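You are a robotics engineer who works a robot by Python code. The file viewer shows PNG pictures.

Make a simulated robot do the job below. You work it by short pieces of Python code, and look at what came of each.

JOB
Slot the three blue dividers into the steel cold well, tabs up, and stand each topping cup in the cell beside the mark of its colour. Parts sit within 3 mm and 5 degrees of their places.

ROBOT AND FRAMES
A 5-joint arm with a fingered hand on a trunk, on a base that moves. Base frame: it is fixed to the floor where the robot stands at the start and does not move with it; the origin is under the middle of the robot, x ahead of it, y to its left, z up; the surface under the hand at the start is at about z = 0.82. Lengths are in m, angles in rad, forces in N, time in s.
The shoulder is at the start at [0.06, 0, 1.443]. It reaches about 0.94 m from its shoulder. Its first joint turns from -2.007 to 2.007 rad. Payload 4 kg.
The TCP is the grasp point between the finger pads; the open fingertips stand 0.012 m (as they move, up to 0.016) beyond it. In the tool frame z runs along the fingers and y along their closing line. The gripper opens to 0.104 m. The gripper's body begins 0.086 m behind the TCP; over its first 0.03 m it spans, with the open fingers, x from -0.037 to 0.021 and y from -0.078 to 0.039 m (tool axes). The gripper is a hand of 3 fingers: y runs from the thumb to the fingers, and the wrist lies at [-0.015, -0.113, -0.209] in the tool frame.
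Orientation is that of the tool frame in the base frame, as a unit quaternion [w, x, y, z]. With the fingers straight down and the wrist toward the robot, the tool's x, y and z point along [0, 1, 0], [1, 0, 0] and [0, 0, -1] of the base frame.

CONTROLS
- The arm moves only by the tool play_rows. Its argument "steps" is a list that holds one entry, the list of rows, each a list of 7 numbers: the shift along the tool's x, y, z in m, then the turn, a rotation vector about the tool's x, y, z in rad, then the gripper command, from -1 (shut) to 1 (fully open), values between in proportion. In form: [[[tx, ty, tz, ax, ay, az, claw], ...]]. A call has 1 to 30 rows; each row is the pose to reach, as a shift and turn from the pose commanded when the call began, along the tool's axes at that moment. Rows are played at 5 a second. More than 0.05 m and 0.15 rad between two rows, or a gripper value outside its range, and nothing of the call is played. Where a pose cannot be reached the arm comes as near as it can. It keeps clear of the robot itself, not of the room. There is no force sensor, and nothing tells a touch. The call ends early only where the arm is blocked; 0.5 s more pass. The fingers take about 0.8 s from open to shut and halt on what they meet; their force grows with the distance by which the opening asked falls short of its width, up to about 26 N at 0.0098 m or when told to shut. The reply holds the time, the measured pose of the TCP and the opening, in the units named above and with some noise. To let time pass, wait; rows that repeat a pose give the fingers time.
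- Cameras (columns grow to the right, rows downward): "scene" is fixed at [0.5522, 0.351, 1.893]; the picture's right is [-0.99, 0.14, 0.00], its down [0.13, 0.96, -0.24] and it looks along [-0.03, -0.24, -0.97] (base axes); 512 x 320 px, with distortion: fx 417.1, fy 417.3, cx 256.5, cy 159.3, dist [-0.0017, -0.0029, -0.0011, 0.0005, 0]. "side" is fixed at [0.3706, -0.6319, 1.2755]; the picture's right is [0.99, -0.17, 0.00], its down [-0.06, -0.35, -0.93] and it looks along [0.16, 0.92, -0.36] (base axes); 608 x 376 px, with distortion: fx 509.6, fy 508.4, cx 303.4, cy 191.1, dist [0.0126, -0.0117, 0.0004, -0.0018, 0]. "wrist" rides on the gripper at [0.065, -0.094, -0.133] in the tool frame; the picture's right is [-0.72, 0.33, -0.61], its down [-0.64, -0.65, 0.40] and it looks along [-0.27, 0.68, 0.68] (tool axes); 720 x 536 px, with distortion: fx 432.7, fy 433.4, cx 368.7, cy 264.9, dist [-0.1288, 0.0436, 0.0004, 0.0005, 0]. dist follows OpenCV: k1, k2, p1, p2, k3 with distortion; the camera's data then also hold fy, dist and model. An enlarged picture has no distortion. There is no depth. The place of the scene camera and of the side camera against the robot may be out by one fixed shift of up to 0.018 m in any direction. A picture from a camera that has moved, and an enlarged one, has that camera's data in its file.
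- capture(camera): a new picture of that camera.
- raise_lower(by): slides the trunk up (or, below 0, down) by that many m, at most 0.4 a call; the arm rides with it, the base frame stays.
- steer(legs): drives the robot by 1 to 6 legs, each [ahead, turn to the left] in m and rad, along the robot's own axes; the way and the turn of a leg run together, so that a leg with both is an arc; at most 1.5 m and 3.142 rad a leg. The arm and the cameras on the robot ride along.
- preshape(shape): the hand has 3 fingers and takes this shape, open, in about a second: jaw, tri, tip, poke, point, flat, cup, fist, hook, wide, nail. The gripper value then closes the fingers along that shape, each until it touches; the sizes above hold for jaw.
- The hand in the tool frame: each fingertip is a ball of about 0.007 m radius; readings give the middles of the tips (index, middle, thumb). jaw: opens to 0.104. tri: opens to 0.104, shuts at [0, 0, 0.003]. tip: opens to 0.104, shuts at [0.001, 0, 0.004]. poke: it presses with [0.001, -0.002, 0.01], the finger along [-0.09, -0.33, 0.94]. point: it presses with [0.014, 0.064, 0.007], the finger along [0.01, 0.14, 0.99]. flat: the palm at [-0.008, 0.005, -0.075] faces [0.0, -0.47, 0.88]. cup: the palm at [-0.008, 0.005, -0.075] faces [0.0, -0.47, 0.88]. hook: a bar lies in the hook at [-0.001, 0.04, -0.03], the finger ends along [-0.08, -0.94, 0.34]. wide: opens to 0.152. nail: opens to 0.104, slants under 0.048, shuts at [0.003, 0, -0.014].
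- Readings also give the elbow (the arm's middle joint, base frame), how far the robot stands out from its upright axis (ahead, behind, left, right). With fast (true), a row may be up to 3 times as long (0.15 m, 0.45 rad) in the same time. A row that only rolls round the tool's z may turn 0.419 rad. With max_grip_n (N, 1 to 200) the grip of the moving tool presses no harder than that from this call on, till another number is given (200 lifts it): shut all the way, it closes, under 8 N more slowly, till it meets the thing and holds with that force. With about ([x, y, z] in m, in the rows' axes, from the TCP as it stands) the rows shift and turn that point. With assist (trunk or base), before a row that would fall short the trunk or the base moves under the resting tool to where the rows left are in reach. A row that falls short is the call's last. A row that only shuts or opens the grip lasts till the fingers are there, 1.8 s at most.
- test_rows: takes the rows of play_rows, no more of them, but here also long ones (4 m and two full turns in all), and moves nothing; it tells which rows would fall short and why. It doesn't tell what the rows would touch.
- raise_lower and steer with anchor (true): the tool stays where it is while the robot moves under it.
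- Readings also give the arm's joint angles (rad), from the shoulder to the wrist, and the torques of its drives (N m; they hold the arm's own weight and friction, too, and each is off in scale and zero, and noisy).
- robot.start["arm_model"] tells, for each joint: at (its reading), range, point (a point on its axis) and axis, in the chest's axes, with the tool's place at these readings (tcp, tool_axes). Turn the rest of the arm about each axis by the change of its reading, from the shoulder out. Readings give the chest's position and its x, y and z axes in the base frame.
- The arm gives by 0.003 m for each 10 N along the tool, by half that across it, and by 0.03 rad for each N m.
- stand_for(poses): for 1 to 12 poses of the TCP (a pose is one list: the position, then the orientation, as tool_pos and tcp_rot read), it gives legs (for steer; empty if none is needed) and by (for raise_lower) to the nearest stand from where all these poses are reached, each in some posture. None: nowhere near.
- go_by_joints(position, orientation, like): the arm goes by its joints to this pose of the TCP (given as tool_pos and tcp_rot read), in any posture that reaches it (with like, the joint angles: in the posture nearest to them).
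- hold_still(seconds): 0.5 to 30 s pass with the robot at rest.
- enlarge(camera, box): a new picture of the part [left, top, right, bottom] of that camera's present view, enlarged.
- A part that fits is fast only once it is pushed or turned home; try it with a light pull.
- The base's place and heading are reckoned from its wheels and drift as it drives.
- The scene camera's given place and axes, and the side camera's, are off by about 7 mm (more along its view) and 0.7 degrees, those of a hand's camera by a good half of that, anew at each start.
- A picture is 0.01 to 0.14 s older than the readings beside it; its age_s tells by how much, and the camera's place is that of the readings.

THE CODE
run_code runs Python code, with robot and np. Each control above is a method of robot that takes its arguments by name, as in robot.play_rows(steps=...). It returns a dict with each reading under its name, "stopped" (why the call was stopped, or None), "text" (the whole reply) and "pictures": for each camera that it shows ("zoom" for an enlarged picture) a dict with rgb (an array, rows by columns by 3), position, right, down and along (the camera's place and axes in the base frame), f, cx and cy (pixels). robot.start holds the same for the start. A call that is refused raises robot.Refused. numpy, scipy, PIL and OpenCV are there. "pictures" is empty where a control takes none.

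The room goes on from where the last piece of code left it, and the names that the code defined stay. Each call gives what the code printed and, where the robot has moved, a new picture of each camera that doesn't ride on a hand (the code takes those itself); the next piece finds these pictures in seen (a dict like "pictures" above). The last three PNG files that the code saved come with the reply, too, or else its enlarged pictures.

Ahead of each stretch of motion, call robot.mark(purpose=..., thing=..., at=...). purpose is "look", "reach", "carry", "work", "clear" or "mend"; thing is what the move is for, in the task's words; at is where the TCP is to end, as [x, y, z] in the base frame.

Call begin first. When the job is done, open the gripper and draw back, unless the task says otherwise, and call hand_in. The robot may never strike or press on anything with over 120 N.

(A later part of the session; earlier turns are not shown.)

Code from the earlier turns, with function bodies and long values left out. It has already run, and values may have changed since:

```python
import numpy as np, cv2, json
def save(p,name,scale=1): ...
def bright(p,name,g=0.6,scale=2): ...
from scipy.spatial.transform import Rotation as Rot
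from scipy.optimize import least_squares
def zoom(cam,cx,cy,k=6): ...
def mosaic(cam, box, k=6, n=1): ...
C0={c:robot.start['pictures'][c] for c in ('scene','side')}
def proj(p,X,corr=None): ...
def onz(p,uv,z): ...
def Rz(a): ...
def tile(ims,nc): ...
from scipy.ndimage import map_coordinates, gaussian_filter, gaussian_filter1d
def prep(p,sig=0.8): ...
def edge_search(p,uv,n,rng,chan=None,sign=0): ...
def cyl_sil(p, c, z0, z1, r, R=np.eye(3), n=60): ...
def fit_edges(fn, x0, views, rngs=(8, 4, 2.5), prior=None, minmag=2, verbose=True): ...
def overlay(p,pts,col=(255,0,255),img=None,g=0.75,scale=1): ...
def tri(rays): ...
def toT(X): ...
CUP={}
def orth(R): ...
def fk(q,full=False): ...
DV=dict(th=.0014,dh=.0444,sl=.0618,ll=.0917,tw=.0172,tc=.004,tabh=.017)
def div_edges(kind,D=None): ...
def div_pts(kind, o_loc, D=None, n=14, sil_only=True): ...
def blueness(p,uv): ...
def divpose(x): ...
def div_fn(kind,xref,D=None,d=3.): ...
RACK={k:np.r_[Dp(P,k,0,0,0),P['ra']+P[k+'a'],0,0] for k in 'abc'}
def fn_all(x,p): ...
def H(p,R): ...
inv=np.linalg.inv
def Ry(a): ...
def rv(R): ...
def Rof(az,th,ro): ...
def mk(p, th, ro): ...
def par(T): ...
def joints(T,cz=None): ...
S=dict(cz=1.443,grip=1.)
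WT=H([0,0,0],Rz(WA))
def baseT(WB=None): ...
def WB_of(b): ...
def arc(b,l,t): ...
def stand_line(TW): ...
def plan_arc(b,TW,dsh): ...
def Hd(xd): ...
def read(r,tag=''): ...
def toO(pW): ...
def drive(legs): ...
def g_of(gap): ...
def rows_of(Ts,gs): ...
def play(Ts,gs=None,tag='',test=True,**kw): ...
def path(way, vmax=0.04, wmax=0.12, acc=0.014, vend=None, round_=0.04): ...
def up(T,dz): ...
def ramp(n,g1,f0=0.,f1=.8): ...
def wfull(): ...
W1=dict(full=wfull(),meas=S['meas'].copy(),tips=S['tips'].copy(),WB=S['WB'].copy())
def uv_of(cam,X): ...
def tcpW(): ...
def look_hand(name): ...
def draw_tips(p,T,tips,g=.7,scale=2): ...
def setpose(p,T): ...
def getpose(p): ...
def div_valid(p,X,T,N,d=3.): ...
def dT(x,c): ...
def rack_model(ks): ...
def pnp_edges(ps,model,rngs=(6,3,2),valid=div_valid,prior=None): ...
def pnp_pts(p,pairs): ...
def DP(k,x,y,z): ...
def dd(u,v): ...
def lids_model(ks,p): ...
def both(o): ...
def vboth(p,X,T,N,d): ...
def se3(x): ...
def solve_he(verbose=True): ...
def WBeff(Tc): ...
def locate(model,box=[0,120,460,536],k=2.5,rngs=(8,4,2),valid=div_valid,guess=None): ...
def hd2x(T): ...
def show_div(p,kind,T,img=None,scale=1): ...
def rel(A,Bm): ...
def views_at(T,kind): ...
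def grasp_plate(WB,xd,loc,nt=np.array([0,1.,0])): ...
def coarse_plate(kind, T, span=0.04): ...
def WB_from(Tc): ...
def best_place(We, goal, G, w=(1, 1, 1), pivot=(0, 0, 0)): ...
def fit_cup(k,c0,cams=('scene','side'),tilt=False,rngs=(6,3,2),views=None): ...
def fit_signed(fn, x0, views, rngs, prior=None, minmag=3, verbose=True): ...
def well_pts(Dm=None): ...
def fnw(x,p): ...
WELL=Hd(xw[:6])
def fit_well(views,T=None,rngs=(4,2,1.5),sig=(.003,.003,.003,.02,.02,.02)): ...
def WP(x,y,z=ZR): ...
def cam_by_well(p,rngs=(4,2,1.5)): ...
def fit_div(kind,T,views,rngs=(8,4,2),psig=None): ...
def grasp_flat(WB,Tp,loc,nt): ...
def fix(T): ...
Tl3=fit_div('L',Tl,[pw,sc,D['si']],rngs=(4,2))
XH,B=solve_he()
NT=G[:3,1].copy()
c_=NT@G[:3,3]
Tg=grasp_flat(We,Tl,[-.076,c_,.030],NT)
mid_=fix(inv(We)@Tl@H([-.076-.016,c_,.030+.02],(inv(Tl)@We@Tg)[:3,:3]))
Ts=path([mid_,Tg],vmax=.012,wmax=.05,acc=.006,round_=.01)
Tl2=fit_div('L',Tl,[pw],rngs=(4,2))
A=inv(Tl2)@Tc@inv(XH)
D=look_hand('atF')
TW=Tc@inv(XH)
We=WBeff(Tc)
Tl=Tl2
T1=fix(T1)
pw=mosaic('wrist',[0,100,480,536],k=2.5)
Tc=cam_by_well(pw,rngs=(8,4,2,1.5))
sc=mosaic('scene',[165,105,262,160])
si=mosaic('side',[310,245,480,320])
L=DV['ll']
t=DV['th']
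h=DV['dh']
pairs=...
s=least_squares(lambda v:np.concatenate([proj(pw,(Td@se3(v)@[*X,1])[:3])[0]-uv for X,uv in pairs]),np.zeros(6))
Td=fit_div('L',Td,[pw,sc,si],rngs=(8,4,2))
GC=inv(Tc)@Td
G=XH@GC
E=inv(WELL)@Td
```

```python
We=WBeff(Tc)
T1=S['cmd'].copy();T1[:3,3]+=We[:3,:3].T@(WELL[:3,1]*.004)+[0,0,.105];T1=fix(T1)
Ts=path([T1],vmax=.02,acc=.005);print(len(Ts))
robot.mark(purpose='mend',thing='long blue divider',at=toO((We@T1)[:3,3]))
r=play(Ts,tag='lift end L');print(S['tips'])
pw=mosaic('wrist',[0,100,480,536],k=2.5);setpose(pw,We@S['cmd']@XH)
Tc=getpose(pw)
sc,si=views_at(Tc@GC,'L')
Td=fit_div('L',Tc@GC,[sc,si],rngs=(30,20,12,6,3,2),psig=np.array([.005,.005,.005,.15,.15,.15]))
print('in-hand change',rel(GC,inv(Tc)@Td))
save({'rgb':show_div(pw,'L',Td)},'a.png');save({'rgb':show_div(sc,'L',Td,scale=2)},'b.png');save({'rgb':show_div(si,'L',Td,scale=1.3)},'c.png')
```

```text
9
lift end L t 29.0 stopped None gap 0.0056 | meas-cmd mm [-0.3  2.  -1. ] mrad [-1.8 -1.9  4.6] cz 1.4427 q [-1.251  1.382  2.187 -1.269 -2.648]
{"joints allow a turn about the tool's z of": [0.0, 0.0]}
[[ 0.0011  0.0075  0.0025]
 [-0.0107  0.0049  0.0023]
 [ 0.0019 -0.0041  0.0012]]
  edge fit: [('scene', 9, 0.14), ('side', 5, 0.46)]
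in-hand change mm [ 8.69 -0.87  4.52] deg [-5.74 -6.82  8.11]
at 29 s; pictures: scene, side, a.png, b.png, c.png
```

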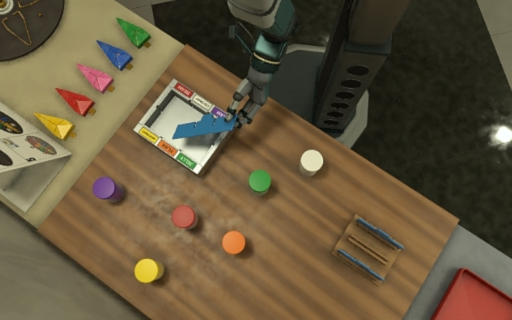

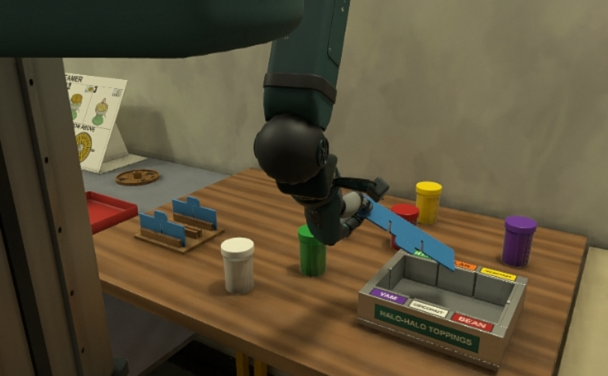

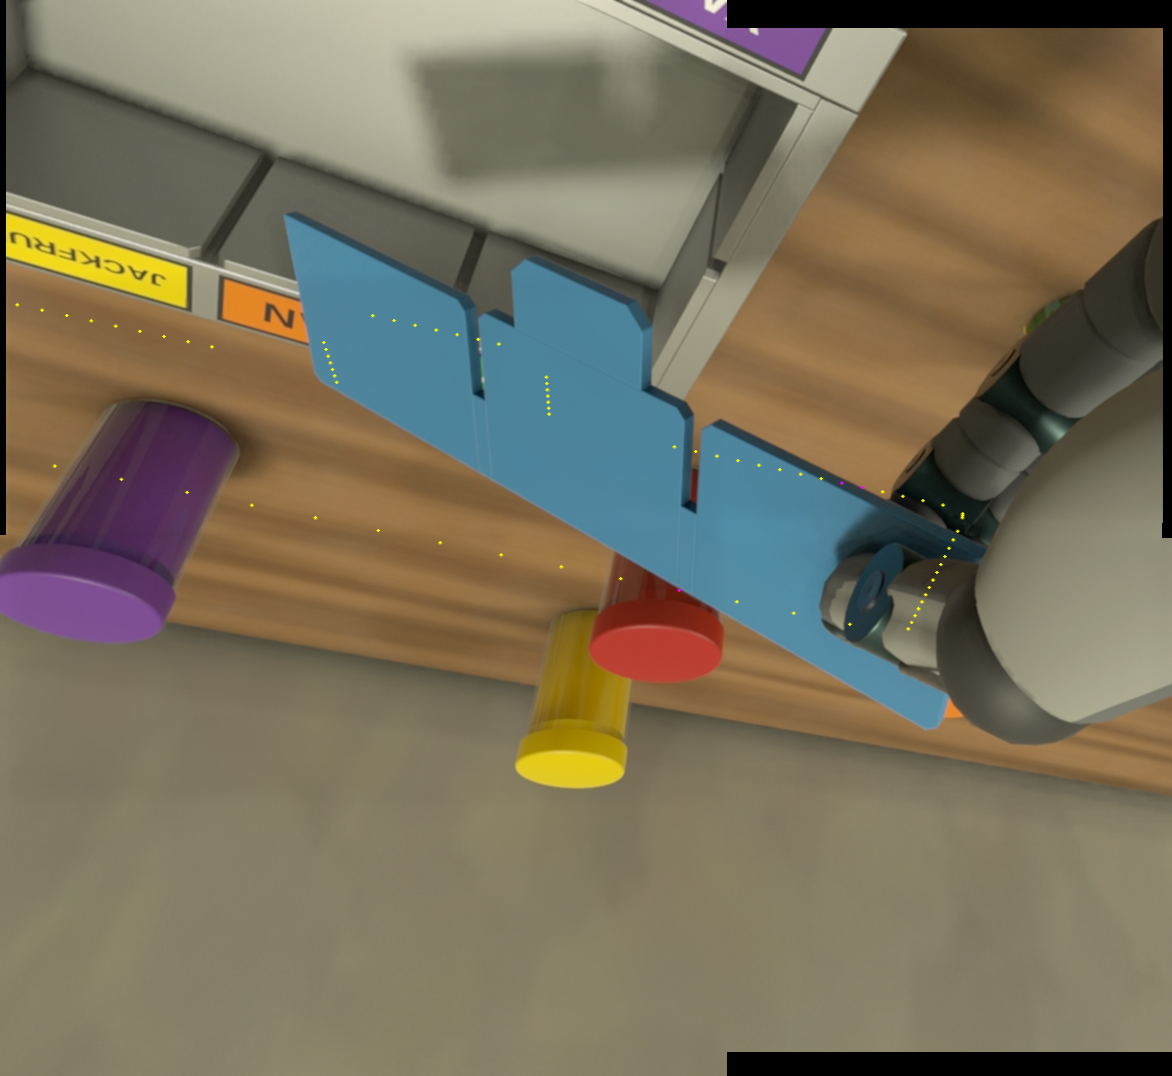

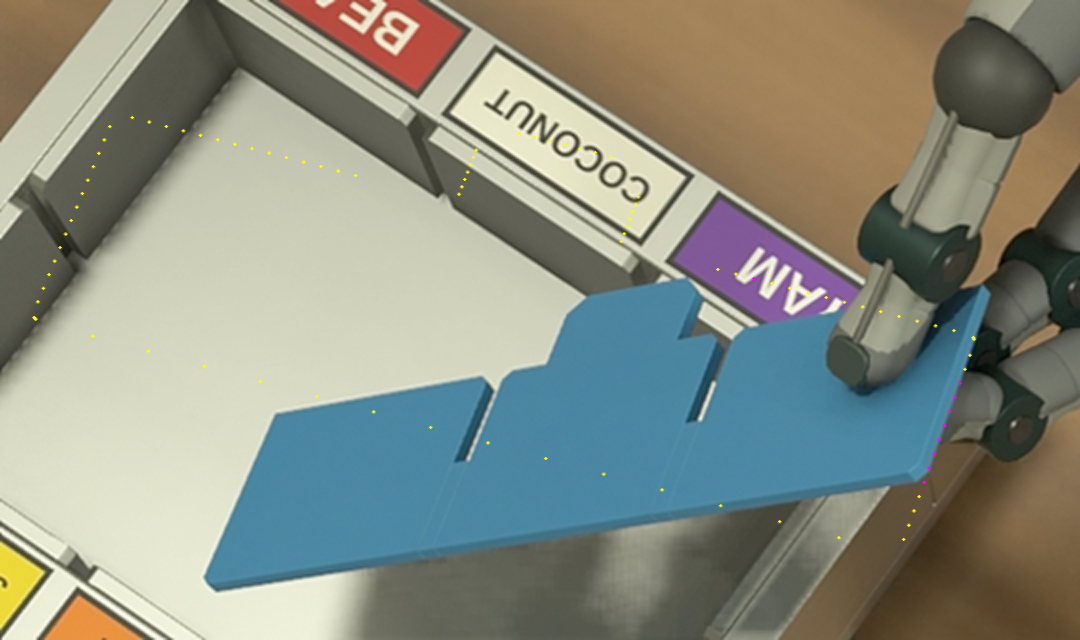

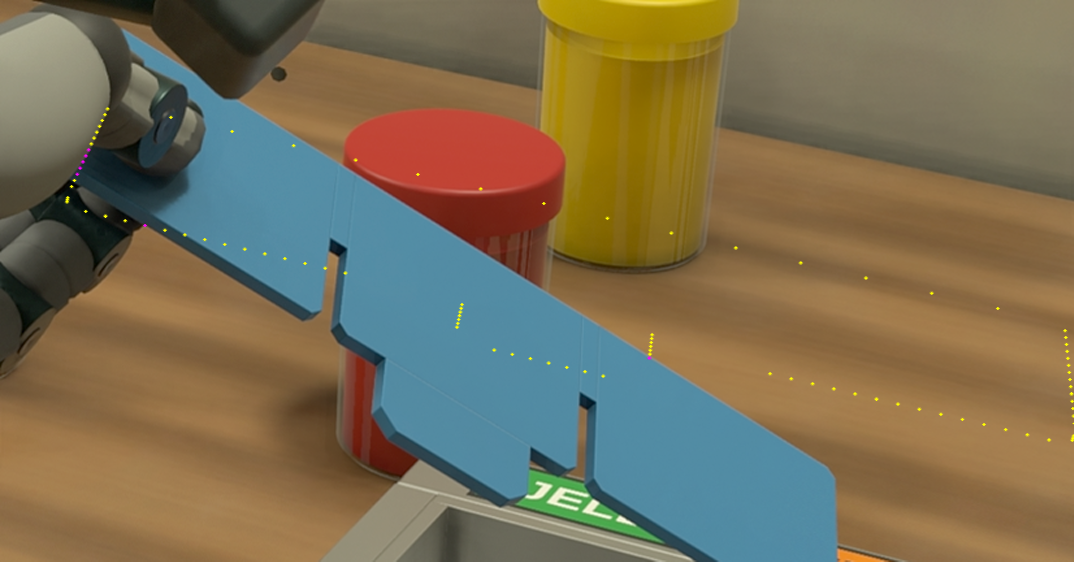

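```python
pairs=[((L,t,.002),(316,376)),((L,t,h),(284,216)),((.028,t,.0225),(485,401)),((-.0321,t,.0225),(697,514)),((-.017,t,h),(642,392)),((.017,t,h),(515,328)),((-L+.002,t,0),(929,729)),((-.0342,t,h),(716,428)),((.013,t,.062),(525,265))]
Td=Tc@GC
s=least_squares(lambda v:np.concatenate([proj(pw,(Td@se3(v)@[*X,1])[:3])[0]-uv for X,uv in pairs]),np.zeros(6));print(s.fun.round(1));Td=Td@se3(s.x)
Td=fit_div('L',Td,[pw],rngs=(4,2));print('in-hand change',rel(GC,inv(Tc)@Td))
GCa=inv(Tc)@Td
pw2=mosaic('wrist',[0,100,480,536],k=2.5);setpose(pw2,Tc)
Td2=fit_div('L',Td,[pw2],rngs=(12,6,3,2));print('since the last piece',rel(Td,Td2))
G=XH@inv(Tc)@Td2;print(G.round(4));print('tips on plate',(S['tips']@inv(G)[:3,:3].T+inv(G)[:3,3]).round(4))
E=inv(WELL)@Td2
for a,b in[(-L,0),(-L,h),(L,0),(L,h),(-.013,.062),(.013,.062)]: print(a,b,(E@[a,0,b,1])[:3].round(4))
print(E.round(3))
save({'rgb':show_div(pw2,'L',Td2)},'a.png')
bright(zoom('scene',*uv_of('scene',tcpW()[:3,3])),'b.png',.7,2);bright(zoom('side',*uv_of('side',tcpW()[:3,3])),'c.png',.7,2)
```

```text
[-0.7 -1.5 -0.6  1.   1.3  0.7  2.   0.8  0.6  0.7  0.9  2.7 -0.5  0.
 -3.2 -1.   0.4 -3.3]
  edge fit: [('wrist', 80, 0.09)]
in-hand change mm [ -5.81 -18.96  -5.91] deg [ 10.36   2.1  -18.86]
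  edge fit: [('wrist', 82, 0.09)]
since the last piece mm [ 0.21 -0.11 -0.13] deg [ 0.07 -0.03  0.02]
[[ 0.7755  0.3056  0.5524  0.0416]
 [ 0.2052 -0.9495  0.2372  0.0096]
 [ 0.597  -0.0706 -0.7991  0.0688]
 [ 0.      0.      0.      1.    ]]
tips on plate [[-0.0714 -0.0057  0.0301]
 [-0.0812 -0.0068  0.0232]
 [-0.074   0.0056  0.0289]]
-0.0917 0 [-0.1372 -0.0263  0.1776]
-0.0917 0.045 [-0.1231 -0.0668  0.1638]
0.0917 0 [-0.0063  0.0536  0.0771]
0.0917 0.045 [0.0079 0.0132 0.0633]
-0.013 0.062 [-0.0615 -0.0477  0.1155]
0.013 0.062 [-0.043  -0.0364  0.1012]
[[ 0.714  0.626  0.314 -0.072]
 [ 0.436 -0.047 -0.899  0.014]
 [-0.548  0.778 -0.306  0.127]
 [ 0.     0.     0.     1.   ]]
at 29 s; pictures: a.png, b.png, c.png
```

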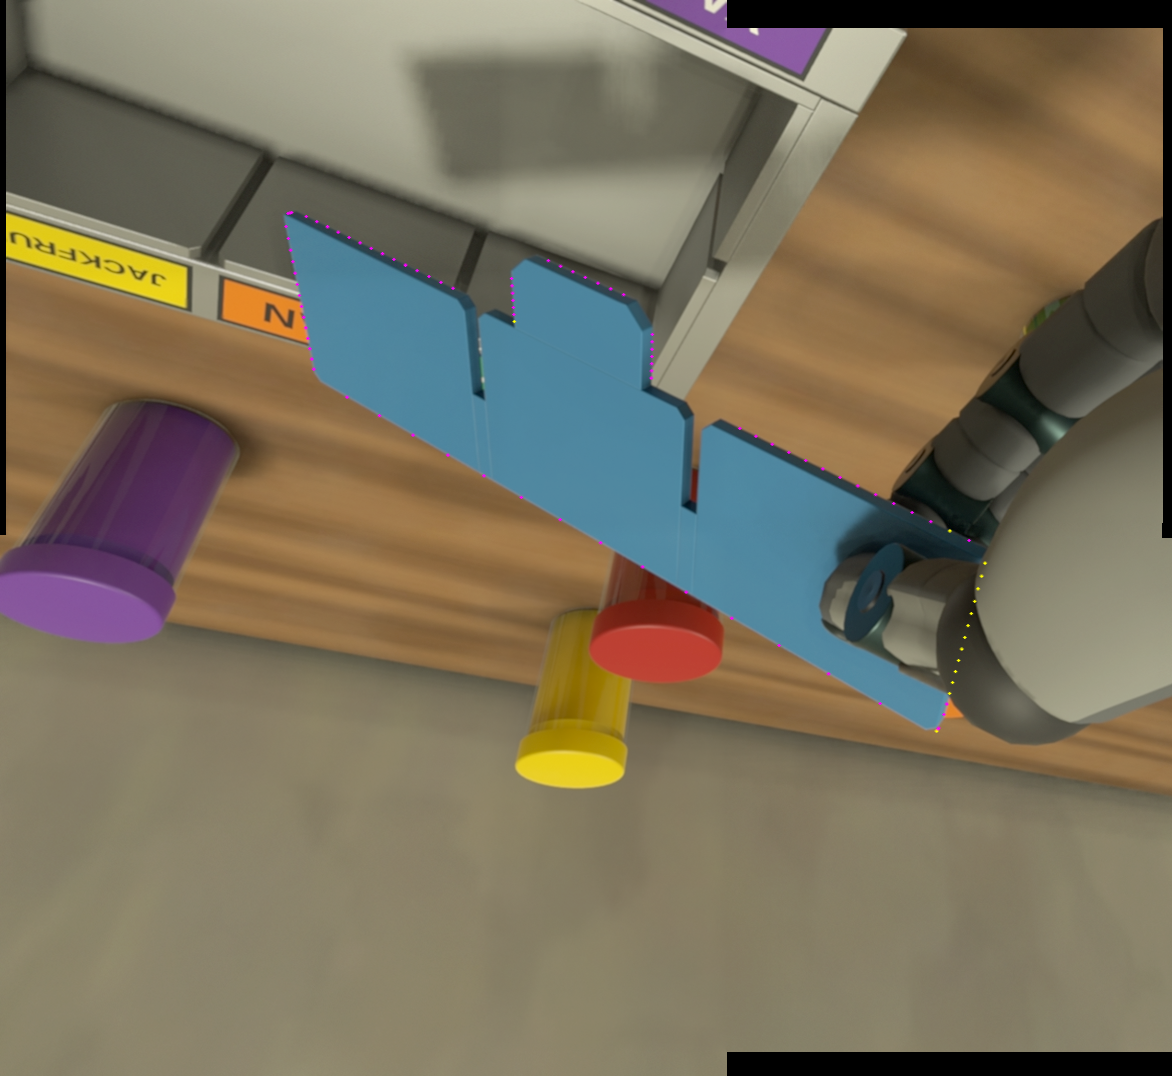

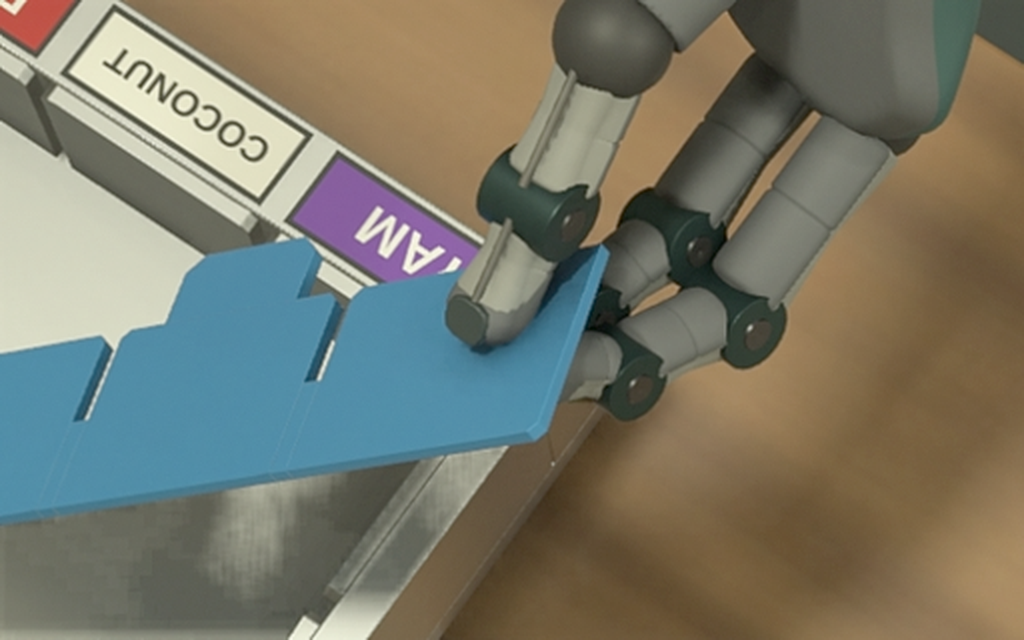

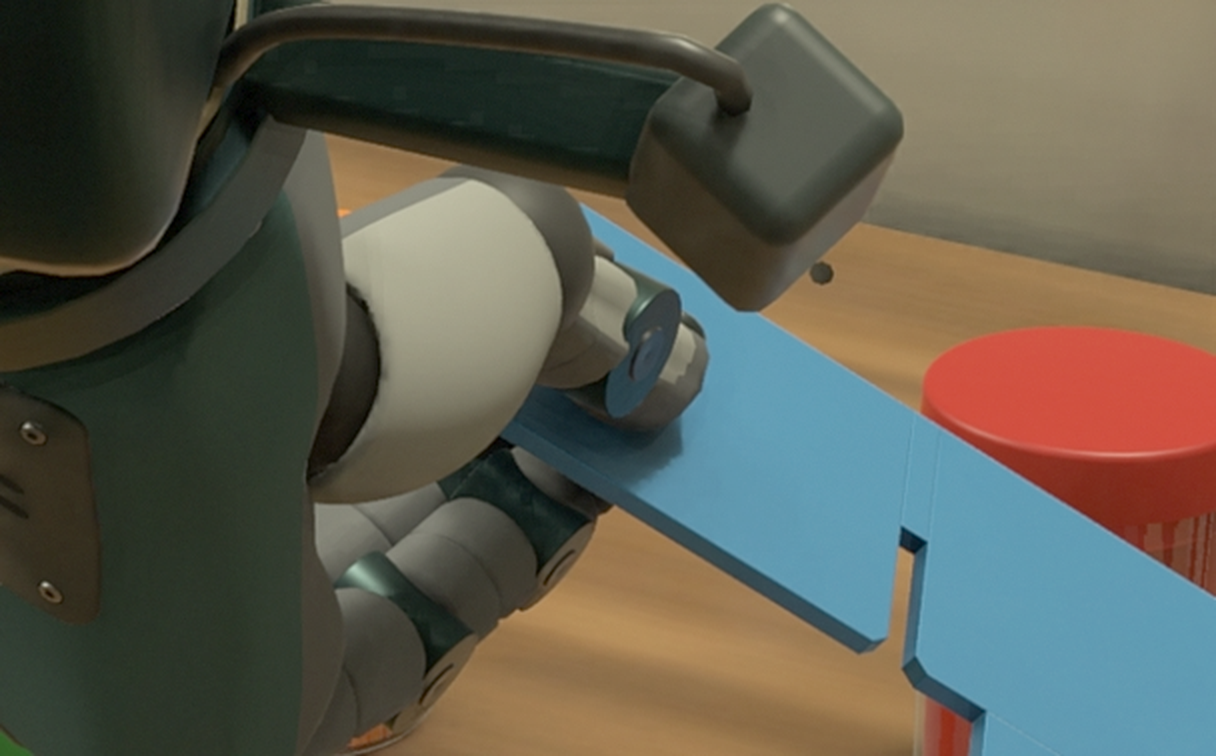

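```python
Gd=G.copy();Gn=inv(We@Tg)@Tl   # drooped and neutral grips
WELLF=WELL@H([0,0,0],Rz(np.pi))
def plate_corners(kind='L'):
    L=DV['ll'] if kind=='L' else DV['sl']
    return np.array([[x,0,z,1] for x in np.linspace(-L,L,9) for z in(0,.045)]+[[-.015,0,.062,1],[.015,0,.062,1]])
def floor_at(pW,skip=()):
    # height of what lies under a point, with 15 mm of side margin
    q=(inv(WELL)@np.r_[pW[:3],1]);z=.82
    if abs(q[0])<.117 and abs(q[1])<.101: z=.875
    for k,c in CUP.items():
        if k not in skip and np.linalg.norm(pW[:2]-c[:2])<.042: z=max(z,c[2])
    q=inv(Hd(RACK['b']))@np.r_[pW[:3],1]
    if abs(q[0])<.085 and abs(q[1])<.075: z=max(z,.889)
    return z
def clearance(We,T,G,kind='L'):
    return min(p[2]-floor_at(p) for p in plate_corners(kind)@(We@T@G).T)
TWf=WELLF@inv(Gn);w_,a_=stand_line(TWf);az_,thf,rof=par(inv(S['WB'])@TWf);print(thf,rof,np.degrees(np.arctan2(a_[1],a_[0])))
def at(sd,z,th,ro,We=None):
    We=S['WB'] if We is None else We
    return mk((inv(We)@WT@[sd[0],sd[1],z,1])[:3],th,ro)
_,th_,ro_=par(S['cmd'])
way=[at((.44,.43),1.075,th_,-2.1),at((.52,.47),1.085,(th_+thf)/2,-.7),at((.56,.46),1.03,thf,rof)]
Ts=path(way,vmax=.04,wmax=.145,acc=.014,round_=.06);print(len(Ts))
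piv=H([-.074,0,.028],np.eye(3));Gi=Gn@piv@H([0,0,0],Ry(.25))@inv(piv)
for T in Ts:
    A=inv(WELL)@We@T@Gn
    print(joints(T)[0].round(2),[round(clearance(We,T,g),3) for g in(Gd,Gn,Gi)],(A@[0,0,.025,1])[:3].round(3))
print(robot.test_rows(steps=[rows_of(Ts,[-1]*len(Ts))])['text'])
```

```text
2.2480583925154476 0.7867617292165436 120.9403667748748
29
[-1.25  1.35  2.21 -1.26 -2.6 ] [np.float64(0.021), np.float64(0.065), np.float64(0.072)] [-0.048 -0.011  0.144]
[-1.24  1.3   2.24 -1.24 -2.51] [np.float64(0.027), np.float64(0.069), np.float64(0.076)] [-0.043 -0.012  0.154]
[-1.22  1.22  2.28 -1.2  -2.38] [np.float64(0.035), np.float64(0.074), np.float64(0.081)] [-0.036 -0.013  0.167]
[-1.21  1.14  2.32 -1.15 -2.25] [np.float64(0.044), np.float64(0.079), np.float64(0.087)] [-0.03  -0.015  0.18 ]
[-1.19  1.07  2.34 -1.11 -2.12] [np.float64(0.049), np.float64(0.081), np.float64(0.088)] [-0.025 -0.016  0.188]
[-1.17  1.03  2.34 -1.07 -1.99] [np.float64(0.049), np.float64(0.078), np.float64(0.084)] [-0.022 -0.018  0.191]
[-1.16  1.    2.34 -1.04 -1.86] [np.float64(0.045), np.float64(0.07), np.float64(0.075)] [-0.021 -0.02   0.189]
[-1.14  0.99  2.32 -1.02 -1.73] [np.float64(0.041), np.float64(0.062), np.float64(0.066)] [-0.02  -0.02   0.185]
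[-1.12  0.97  2.31 -0.99 -1.6 ] [np.float64(0.039), np.float64(0.056), np.float64(0.058)] [-0.02  -0.021  0.182]
[-1.1   0.96  2.3  -0.97 -1.48] [np.float64(0.038), np.float64(0.051), np.float64(0.052)] [-0.021 -0.02   0.18 ]
[-1.08  0.95  2.29 -0.95 -1.35] [np.float64(0.037), np.float64(0.046), np.float64(0.047)] [-0.023 -0.019  0.179]
[-1.06  0.94  2.28 -0.93 -1.22] [np.float64(0.037), np.float64(0.042), np.float64(0.044)] [-0.024 -0.017  0.178]
[-1.03  0.93  2.26 -0.91 -1.1 ] [np.float64(0.037), np.float64(0.041), np.float64(0.042)] [-0.026 -0.013  0.178]
[-1.01  0.92  2.25 -0.89 -0.97] [np.float64(0.039), np.float64(0.041), np.float64(0.04)] [-0.027 -0.009  0.179]
[-0.99  0.92  2.24 -0.88 -0.85] [np.float64(0.043), np.float64(0.042), np.float64(0.039)] [-0.029 -0.004  0.181]
[-0.96  0.92  2.23 -0.87 -0.72] [np.float64(0.046), np.float64(0.044), np.float64(0.037)] [-0.031  0.001  0.182]
[-0.94  0.92  2.22 -0.87 -0.59] [np.float64(0.049), np.float64(0.046), np.float64(0.036)] [-0.033  0.006  0.182]
[-0.93  0.94  2.21 -0.88 -0.47] [np.float64(0.052), np.float64(0.048), np.float64(0.034)] [-0.037  0.01   0.181]
[-0.91  0.95  2.21 -0.89 -0.34] [np.float64(0.056), np.float64(0.052), np.float64(0.034)] [-0.039  0.015  0.181]
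[-0.89  0.97  2.2  -0.9  -0.21] [np.float64(0.061), np.float64(0.056), np.float64(0.035)] [-0.041  0.02   0.181]
[-0.87  0.99  2.19 -0.92 -0.08] [np.float64(0.066), np.float64(0.063), np.float64(0.038)] [-0.042  0.026  0.181]
[-0.86  1.01  2.19 -0.94  0.05] [np.float64(0.073), np.float64(0.07), np.float64(0.042)] [-0.041  0.032  0.182]
[-0.84  1.03  2.18 -0.95  0.18] [np.float64(0.09), np.float64(0.078), np.float64(0.048)] [-0.04   0.038  0.184]
[-0.82  1.06  2.17 -0.97  0.31] [np.float64(0.103), np.float64(0.088), np.float64(0.054)] [-0.036  0.044  0.186]
[-0.81  1.08  2.17 -0.99  0.45] [np.float64(0.108), np.float64(0.098), np.float64(0.062)] [-0.032  0.05   0.188]
[-0.8   1.11  2.16 -1.01  0.57] [np.float64(0.116), np.float64(0.111), np.float64(0.079)] [-0.026  0.055  0.19 ]
[-0.79  1.13  2.15 -1.03  0.68] [np.float64(0.118), np.float64(0.119), np.float64(0.084)] [-0.021  0.059  0.192]
[-0.78  1.14  2.15 -1.04  0.75] [np.float64(0.119), np.float64(0.123), np.float64(0.094)] [-0.017  0.061  0.193]
[-0.78  1.15  2.14 -1.05  0.79] [np.float64(0.12), np.float64(0.124), np.float64(0.096)] [-0.015  0.062  0.194]
would fall short: row 24, 25, 26, 27, 28, 29 (row 24: the arm can't take that pose from this posture; short by 0.007 m and 5.498 rad; another posture of the arm reaches the last pose; with assist the robot looks for a place from which the rows are in reach)
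fingertips at the last pose, as now bent (base frame): [[0.751, -0.025, 1.031], [0.747, -0.035, 1.024], [0.738, -0.024, 1.033]]
at 29 s; pictures: scene, side
```

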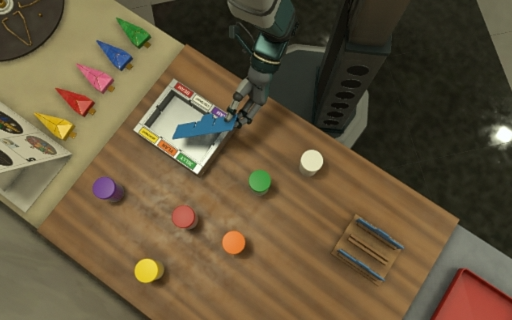

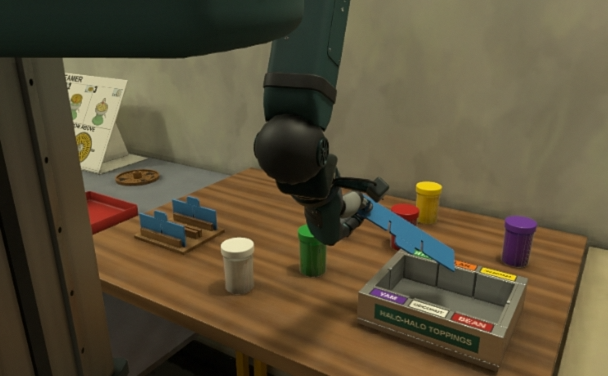

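```python
way=[at((.41,.42),1.10,th_-.05,-2.25),at((.13,.40),1.115,2.15,-1.9)]
Ts=path(way,vmax=.025,wmax=.08,acc=.006,round_=[(.05,.08)]);print(len(Ts))
for T in Ts[::2]+Ts[-1:]:
    A=inv(WT)@We@T@Gn
    print(joints(T)[0].round(2),[round(float(clearance(We,T,g)),3) for g in(Gd,Gn,Gi)],(A@[0,0,.025,1])[:3].round(3),A[:3,0].round(2))
print(robot.test_rows(steps=[rows_of(Ts,[-1]*len(Ts))])['text'])
p=dict(C0['side'],cam='side')
for uv in[(310/3.8,180+400/3.8),(278/3.8,180+385/3.8),(368/3.8,180+420/3.8)]: print('left leg',toT(onz(p,uv,.78)).round(3))
p=W1['full']
for uv in[(335,800),(590,688),(635,706)]: print('foot',toT(onz(p,dd(*uv),0.)).round(3))
```

```text
20
[-1.25  1.36  2.21 -1.27 -2.62] [0.022, 0.066, 0.073] [0.471 0.443 0.975] [ 0.86  0.39 -0.33]
[-1.25  1.28  2.27 -1.26 -2.53] [0.039, 0.081, 0.089] [0.472 0.442 0.995] [ 0.86  0.34 -0.39]
[-1.26  1.14  2.36 -1.23 -2.38] [0.067, 0.105, 0.114] [0.472 0.441 1.029] [ 0.83  0.26 -0.49]
[-1.32  1.02  2.39 -1.17 -2.23] [0.088, 0.122, 0.131] [0.439 0.45  1.055] [ 0.78  0.23 -0.58]
[-1.42  0.99  2.37 -1.14 -2.15] [0.09, 0.121, 0.131] [0.388 0.459 1.059] [ 0.72  0.27 -0.63]
[-1.52  0.98  2.34 -1.11 -2.09] [0.143, 0.173, 0.183] [0.336 0.463 1.059] [ 0.67  0.31 -0.67]
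[-1.61  0.97  2.3  -1.09 -2.03] [0.062, 0.122, 0.129] [0.284 0.461 1.059] [ 0.62  0.35 -0.71]
[-1.7   0.97  2.27 -1.07 -1.97] [0.061, 0.086, 0.097] [0.233 0.454 1.059] [ 0.56  0.37 -0.74]
[-1.77  0.97  2.24 -1.05 -1.93] [0.141, 0.084, 0.175] [0.194 0.445 1.059] [ 0.52  0.39 -0.76]
[-1.81  0.97  2.23 -1.04 -1.91] [0.14, 0.163, 0.174] [0.172 0.438 1.059] [ 0.49  0.4  -0.77]
[-1.82  0.97  2.22 -1.04 -1.9 ] [0.14, 0.162, 0.173] [0.167 0.436 1.059] [ 0.49  0.4  -0.78]
would fall short: row 5, 6, 7 (row 5: the arm would meet the robot's body; short by 0.009 m and 0.035 rad; another posture of the arm reaches the last pose; with assist the robot looks for a place from which the rows are in reach)
fingertips at the last pose, as now bent (base frame): [[0.383, 0.228, 1.111], [0.382, 0.233, 1.122], [0.391, 0.222, 1.117]]
left leg [-0.093  0.257  0.78 ]
left leg [-0.119  0.257  0.78 ]
left leg [-0.053  0.26   0.78 ]
foot [0.654 0.293 0.   ]
foot [1.55  0.297 0.   ]
foot [1.708 0.195 0.   ]
at 29 s; pictures: scene, side
```

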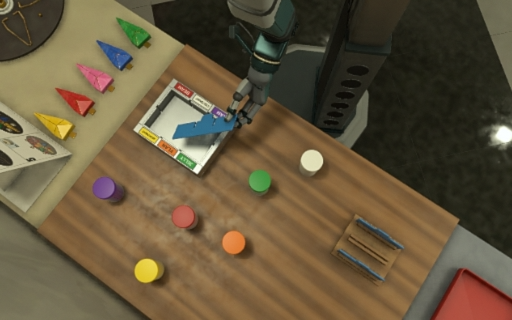

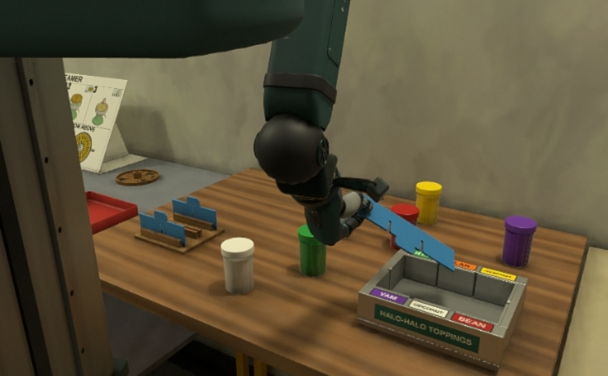

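```python
way=[at((.41,.48),1.09,th_-.05,-2.2),at((.08,.43),1.12,2.1,-1.25)]
Ts=path(way,vmax=.025,wmax=.085,acc=.006,round_=[(.05,.08)]);print(len(Ts))
for T in Ts[::2]+Ts[-1:]:
    A=inv(WT)@We@T@Gn
    print(joints(T)[0].round(2),[round(float(clearance(We,T,g)),3) for g in(Gd,Gn,Gi)],(A@[0,0,.025,1])[:3].round(3),A[:3,0].round(2))
assert min(clearance(We,T,g) for T in Ts[2:] for g in(Gd,Gn,Gi))>.025
robot.mark(purpose='mend',thing='long blue divider',at=toO((We@Ts[-1])[:3,3]))
r=play(Ts,tag='hang L');print(S['tips'])
def coarse_inhand(p,kind,GC0,piv,span=(.4,.4,.4)):
    # turn of the plate about the pinch, from the blue area in the hand camera
    from scipy.optimize import minimize
    L=DV['ll'] if kind=='L' else DV['sl']
    ins=np.array([[x,0,z] for x in np.linspace(-L+.003,L-.003,21) for z in(.003,.013,.042)]+[[x,0,.058] for x in(-.01,0,.01)]*2)
    out=np.array([[s*(L+.005),0,z] for s in(-1,1) for z in(.0,.01,.022,.035,.045)]+[[x,0,z] for x in np.linspace(-L,L,15) for z in(-.006,.053) if z<0 or abs(x)>.025])
    g=prep(p,2.);g=gaussian_filter(g,(3,3,0));b=((g[...,2]-g[...,0])/(g.mean(2)+8)).clip(0,.3)
    Pv=H(piv,np.eye(3));Tc=getpose(p)
    def pose(v): return Tc@GC0@Pv@H(v[3:] if len(v)>3 else [0,0,0],Rot.from_rotvec(v[:3]).as_matrix())@inv(Pv)
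    def score(v):
        A=pose(v);s=0
        for X,w in((ins,1),(out,-.8)):
            uv=proj(p,X@A[:3,:3].T+A[:3,3]);s+=w*map_coordinates(b,[uv[:,1],uv[:,0]],order=1).mean()
        return -s
    c=[(a,b_,c_) for a in np.linspace(-1,1,9)*span[0] for b_ in np.linspace(-1,1,15)*span[1] for c_ in np.linspace(-1,1,15)*span[2]]
    c.sort(key=score)
    best=min((minimize(lambda v:score(v)+(v[3:]**2).sum()*600,np.r_[v,0,0,0],method='Nelder-Mead',options=dict(initial_simplex=np.r_[v,0,0,0]+np.r_[np.zeros((1,6)),np.diag([.06]*3+[.002]*3)],xatol=1e-3,fatol=1e-4)) for v in c[:5]),key=lambda s:s.fun)
    print('  coarse in hand',np.degrees(best.x[:3]).round(1),(best.x[3:]*1e3).round(1),round(best.fun,3));return pose(best.x)
GCn=inv(XH)@Gn
pw=mosaic('wrist',[0,60,480,536],k=2.5);setpose(pw,S['WB']@S['meas']@XH);Tc=getpose(pw)
Td=coarse_inhand(pw,'L',GCn,[-.074,0,.028]);Td=fit_div('L',Td,[pw],rngs=(12,6,3,2))
GC=inv(Tc)@Td;G=XH@GC;print('against neutral',rel(Gn@piv,G@piv));print(G.round(4));print('tips on plate',(S['tips']@inv(G)[:3,:3].T+inv(G)[:3,3]).round(4))
save({'rgb':show_div(pw,'L',Td)},'a.png')
```

```text
23
[-1.25  1.36  2.2  -1.26 -2.62] [0.021, 0.065, 0.072] [0.471 0.445 0.974] [ 0.86  0.39 -0.33]
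[-1.25  1.28  2.22 -1.21 -2.53] [0.034, 0.076, 0.083] [0.472 0.457 0.99 ] [ 0.86  0.33 -0.39]
[-1.24  1.15  2.24 -1.13 -2.37] [0.054, 0.093, 0.101] [0.472 0.475 1.017] [ 0.84  0.24 -0.49]
[-1.27  1.05  2.24 -1.04 -2.2 ] [0.07, 0.103, 0.113] [0.453 0.494 1.038] [ 0.78  0.17 -0.61]
[-1.35  1.    2.22 -0.99 -2.02] [0.072, 0.1, 0.109] [0.403 0.504 1.044] [ 0.69  0.15 -0.71]
[-1.44  0.99  2.19 -0.97 -1.88] [0.124, 0.147, 0.156] [0.349 0.505 1.043] [ 0.6   0.14 -0.79]
[-1.53  0.97  2.16 -0.96 -1.74] [0.043, 0.1, 0.122] [0.295 0.5   1.042] [ 0.51  0.13 -0.85]
[-1.61  0.97  2.14 -0.94 -1.61] [0.123, 0.056, 0.101] [0.24  0.49  1.042] [ 0.42  0.1  -0.9 ]
[-1.69  0.96  2.11 -0.93 -1.48] [0.125, 0.134, 0.138] [0.187 0.474 1.042] [ 0.32  0.07 -0.95]
[-1.76  0.95  2.08 -0.92 -1.36] [0.129, 0.133, 0.136] [0.139 0.456 1.043] [ 0.23  0.03 -0.97]
[-1.81  0.95  2.07 -0.91 -1.29] [0.132, 0.134, 0.135] [0.108 0.442 1.045] [ 0.17 -0.   -0.98]
[-1.83  0.95  2.06 -0.91 -1.25] [0.134, 0.134, 0.135] [0.094 0.435 1.045] [ 0.15 -0.02 -0.99]
[-1.83  0.95  2.06 -0.91 -1.25] [0.134, 0.134, 0.135] [0.094 0.435 1.045] [ 0.15 -0.02 -0.99]
hang L t 34.1 stopped None gap 0.0062 | meas-cmd mm [ 0.5  0.9 -0.9] mrad [ 4.9 -2.3  2. ] cz 1.4427 q [-1.831  0.958  2.058 -0.92  -1.253]
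{"joints allow a turn about the tool's z of": [0.0, 0.0]}
[[ 0.0059  0.0061  0.0019]
 [-0.0107  0.0063  0.0021]
 [ 0.0014 -0.0064  0.0008]]
  coarse in hand [0.3 0.3 0.8] [-0.5 -0.9  0.7] -0.285
  edge fit: [('wrist', 78, 0.06)]
against neutral mm [-0.34 -3.13 -0.17] deg [-1.14  0.27  1.02]
[[ 0.8313 -0.0413  0.5543  0.0455]
 [-0.0787 -0.9959  0.0438 -0.0067]
 [ 0.5502 -0.08   -0.8312  0.067 ]
 [ 0.      0.      0.      1.    ]]
tips on plate [[-0.0698 -0.0059  0.0327]
 [-0.0835 -0.0054  0.0233]
 [-0.0731  0.0069  0.0305]]
at 34 s; pictures: scene, side, a.png
```

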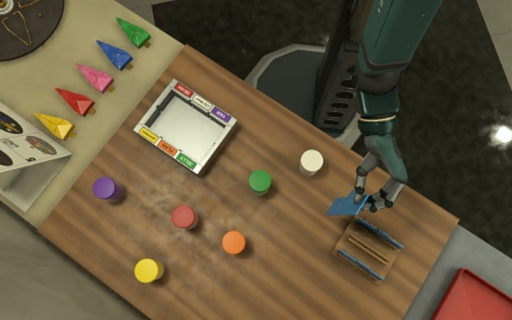

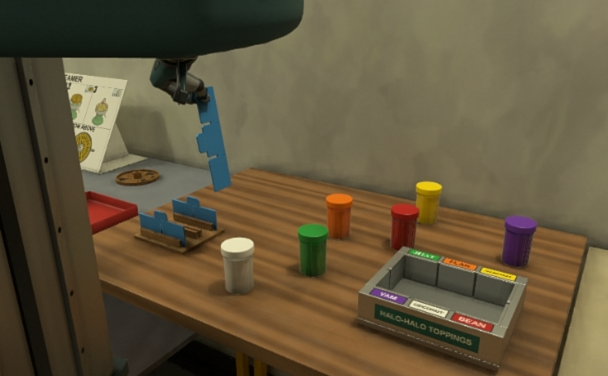

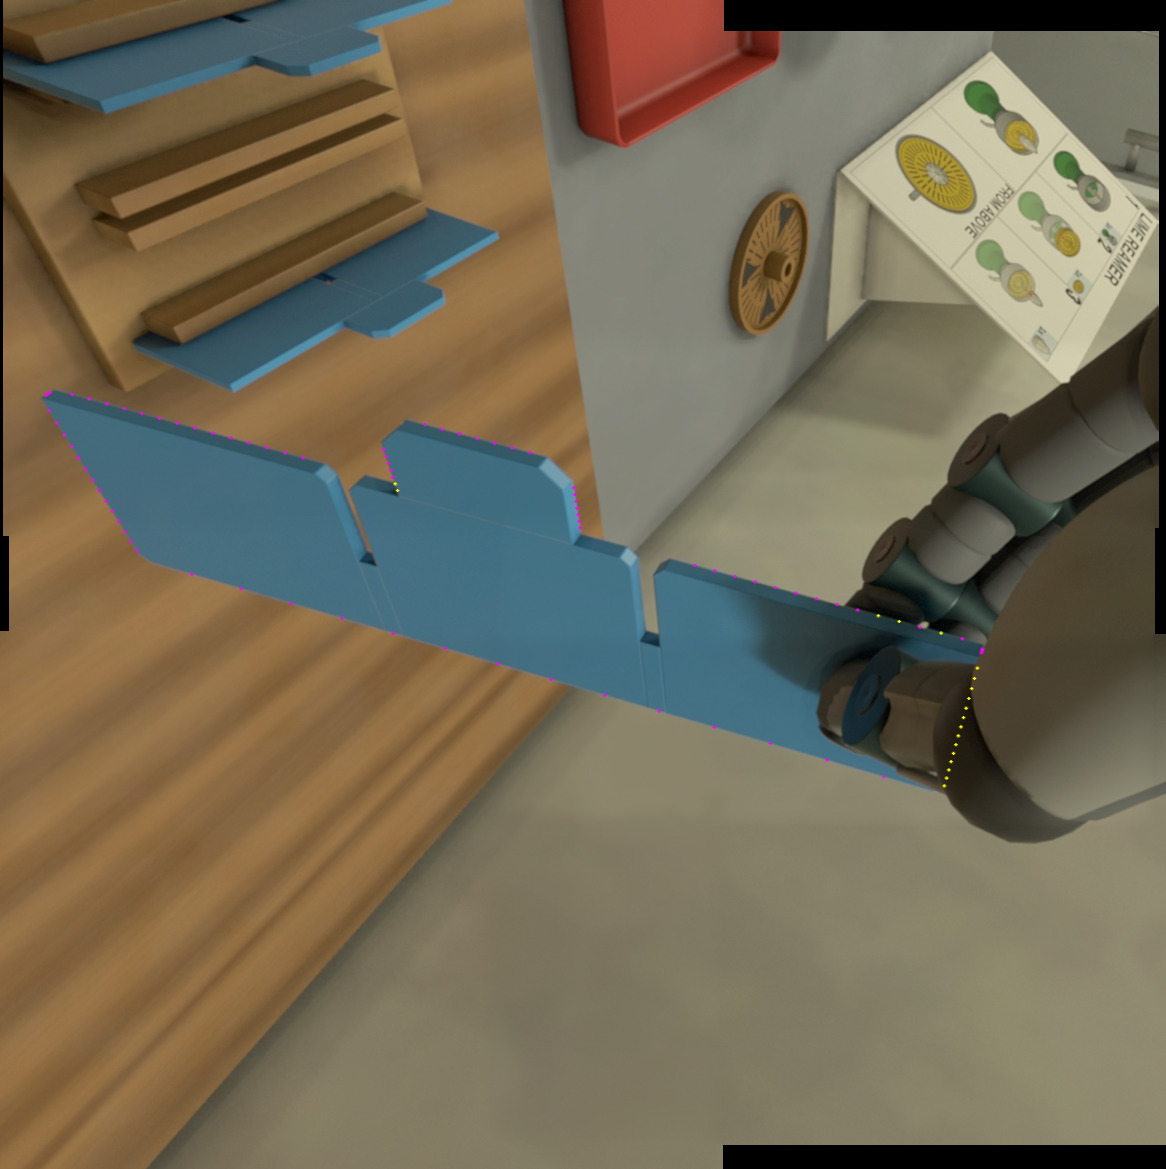

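```python
def plan_two(b,TW,dsh,head,bias=0.):
    # a turn on the spot, then one arc, ending with the shoulder on the arm's line and the given heading
    w,a=stand_line(TW);goal=w+a*(dsh-w[1])/a[1];gb=goal-.06*np.array([np.cos(head),np.sin(head)])
    v=gb-b[:2];ch=np.linalg.norm(v);dr=np.arctan2(v[1],v[0]);sg=1
    if v[0]<0: dr=np.arctan2(-v[1],-v[0]);sg=-1
    t=2*(head-dr);l=sg*ch/np.sinc(t/2/np.pi)
    return [[0,head-t-b[2]],[l,t]],np.r_[gb,head]
Gp=G@piv@H([0,0,0],Ry(.03))@inv(piv)
TWf=WELLF@inv(Gp);w_,a_=stand_line(TWf);print(np.degrees(np.arctan2(a_[1],a_[0])))
legs,b3=plan_two(baseT(),TWf,-.065,np.radians(17));print(legs,b3,joints(inv(WB_of(b3))@TWf))
b=baseT()
for l,t_ in legs:
    for u in(.33,.66,1):
        e=arc(b,l*u,t_*u);A=inv(WT)@WB_of(e)@S['cmd']@G;print(e.round(3),'free end',(A@[.0917,0,.02,1])[:3].round(3))
    b=arc(b,l,t_)
robot.mark(purpose='mend',thing='long blue divider',at=toO(TWf[:3,3]))
WBprev=S['WB'].copy()
r=drive(legs);print(r['text'])
pw=mosaic('wrist',[0,0,480,536],k=2.5);S['WB']=WB_of(b3);setpose(pw,S['WB']@S['meas']@XH);Tc=getpose(pw)
Td=fit_div('L',Tc@GC,[pw],rngs=(12,6,3,2));print('in-hand change',rel(GC@piv,inv(Tc)@Td@piv))
X,Tn,N=well_pts();save({'rgb':overlay(pw,X@WELL[:3,:3].T+WELL[:3,3],img=show_div(pw,'L',Td))},'a.png')
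```

```text
121.78409157609929
[[0, np.float64(-0.9595763370715458)], [np.float64(0.5273188505576083), np.float64(0.7740167017920945)]] [ 0.90429352 -0.0825423   0.29670597] (array([-1.82877543,  1.72361688,  1.16111976, -0.63877415,  0.83713999]), np.float64(0.6214184110372478))
[ 0.392 -0.036  0.166] free end [0.27  0.505 0.954]
[ 0.392 -0.036 -0.151] free end [0.444 0.516 0.954]
[ 0.392 -0.036 -0.477] free end [0.619 0.471 0.954]
[ 0.555 -0.096 -0.222] free end [0.646 0.452 0.954]
[ 0.728 -0.112  0.034] free end [0.678 0.441 0.954]
[ 0.904 -0.083  0.297] free end [0.712 0.438 0.954]
steer t 40.1 stopped None gap 0.0029 | meas-cmd mm [-2.2 -0.5 -0.8] mrad [ 7.5 -0.5  2.8] cz 1.4436 q [-1.833  0.956  2.059 -0.92  -1.253]
base (table frame) [ 0.9034 -0.0693  0.2962] 16.97 stands out [0.286, 0.286, 0.584, 0.326]
t: 40.1
tool_pos: [0.8196, -0.1207, 1.1212]
tcp_rot: [0.453, -0.308, 0.828, 0.118]
finger_gap: 0.0029
shape: jaw
fingertips: [[0.0055, 0.0058, 0.0036], [-0.0103, 0.0079, 0.003], [-0.0001, -0.0046, 0.0009]]
joint angles: [-1.833, 0.956, 0.0, 2.059, 0.0, -0.92, -1.253]
joint torques: [-0.14, -16.26, 0.01, -4.77, 0.06, -1.0, -0.03]
elbow: [0.7393, -0.3828, 1.6055]
trunk travel left (down, up): [-0.956, 0.034]
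robot x, y, heading: [0.6265, -0.6515, -0.461]
stands out: [0.286, 0.286, 0.584, 0.326]
chest position: [0.6271, -0.6491, 1.4436]
chest axes: [[0.8965, -0.4431, 0.0002], [0.4431, 0.8965, -0.0003], [-0.0001, 0.0004, 1.0]]
  edge fit: [('wrist', 77, 0.12)]
in-hand change mm [ 1.06 -0.51 -0.27] deg [ 3.5  -2.64  2.56]
at 40 s; pictures: scene, side, a.png
```

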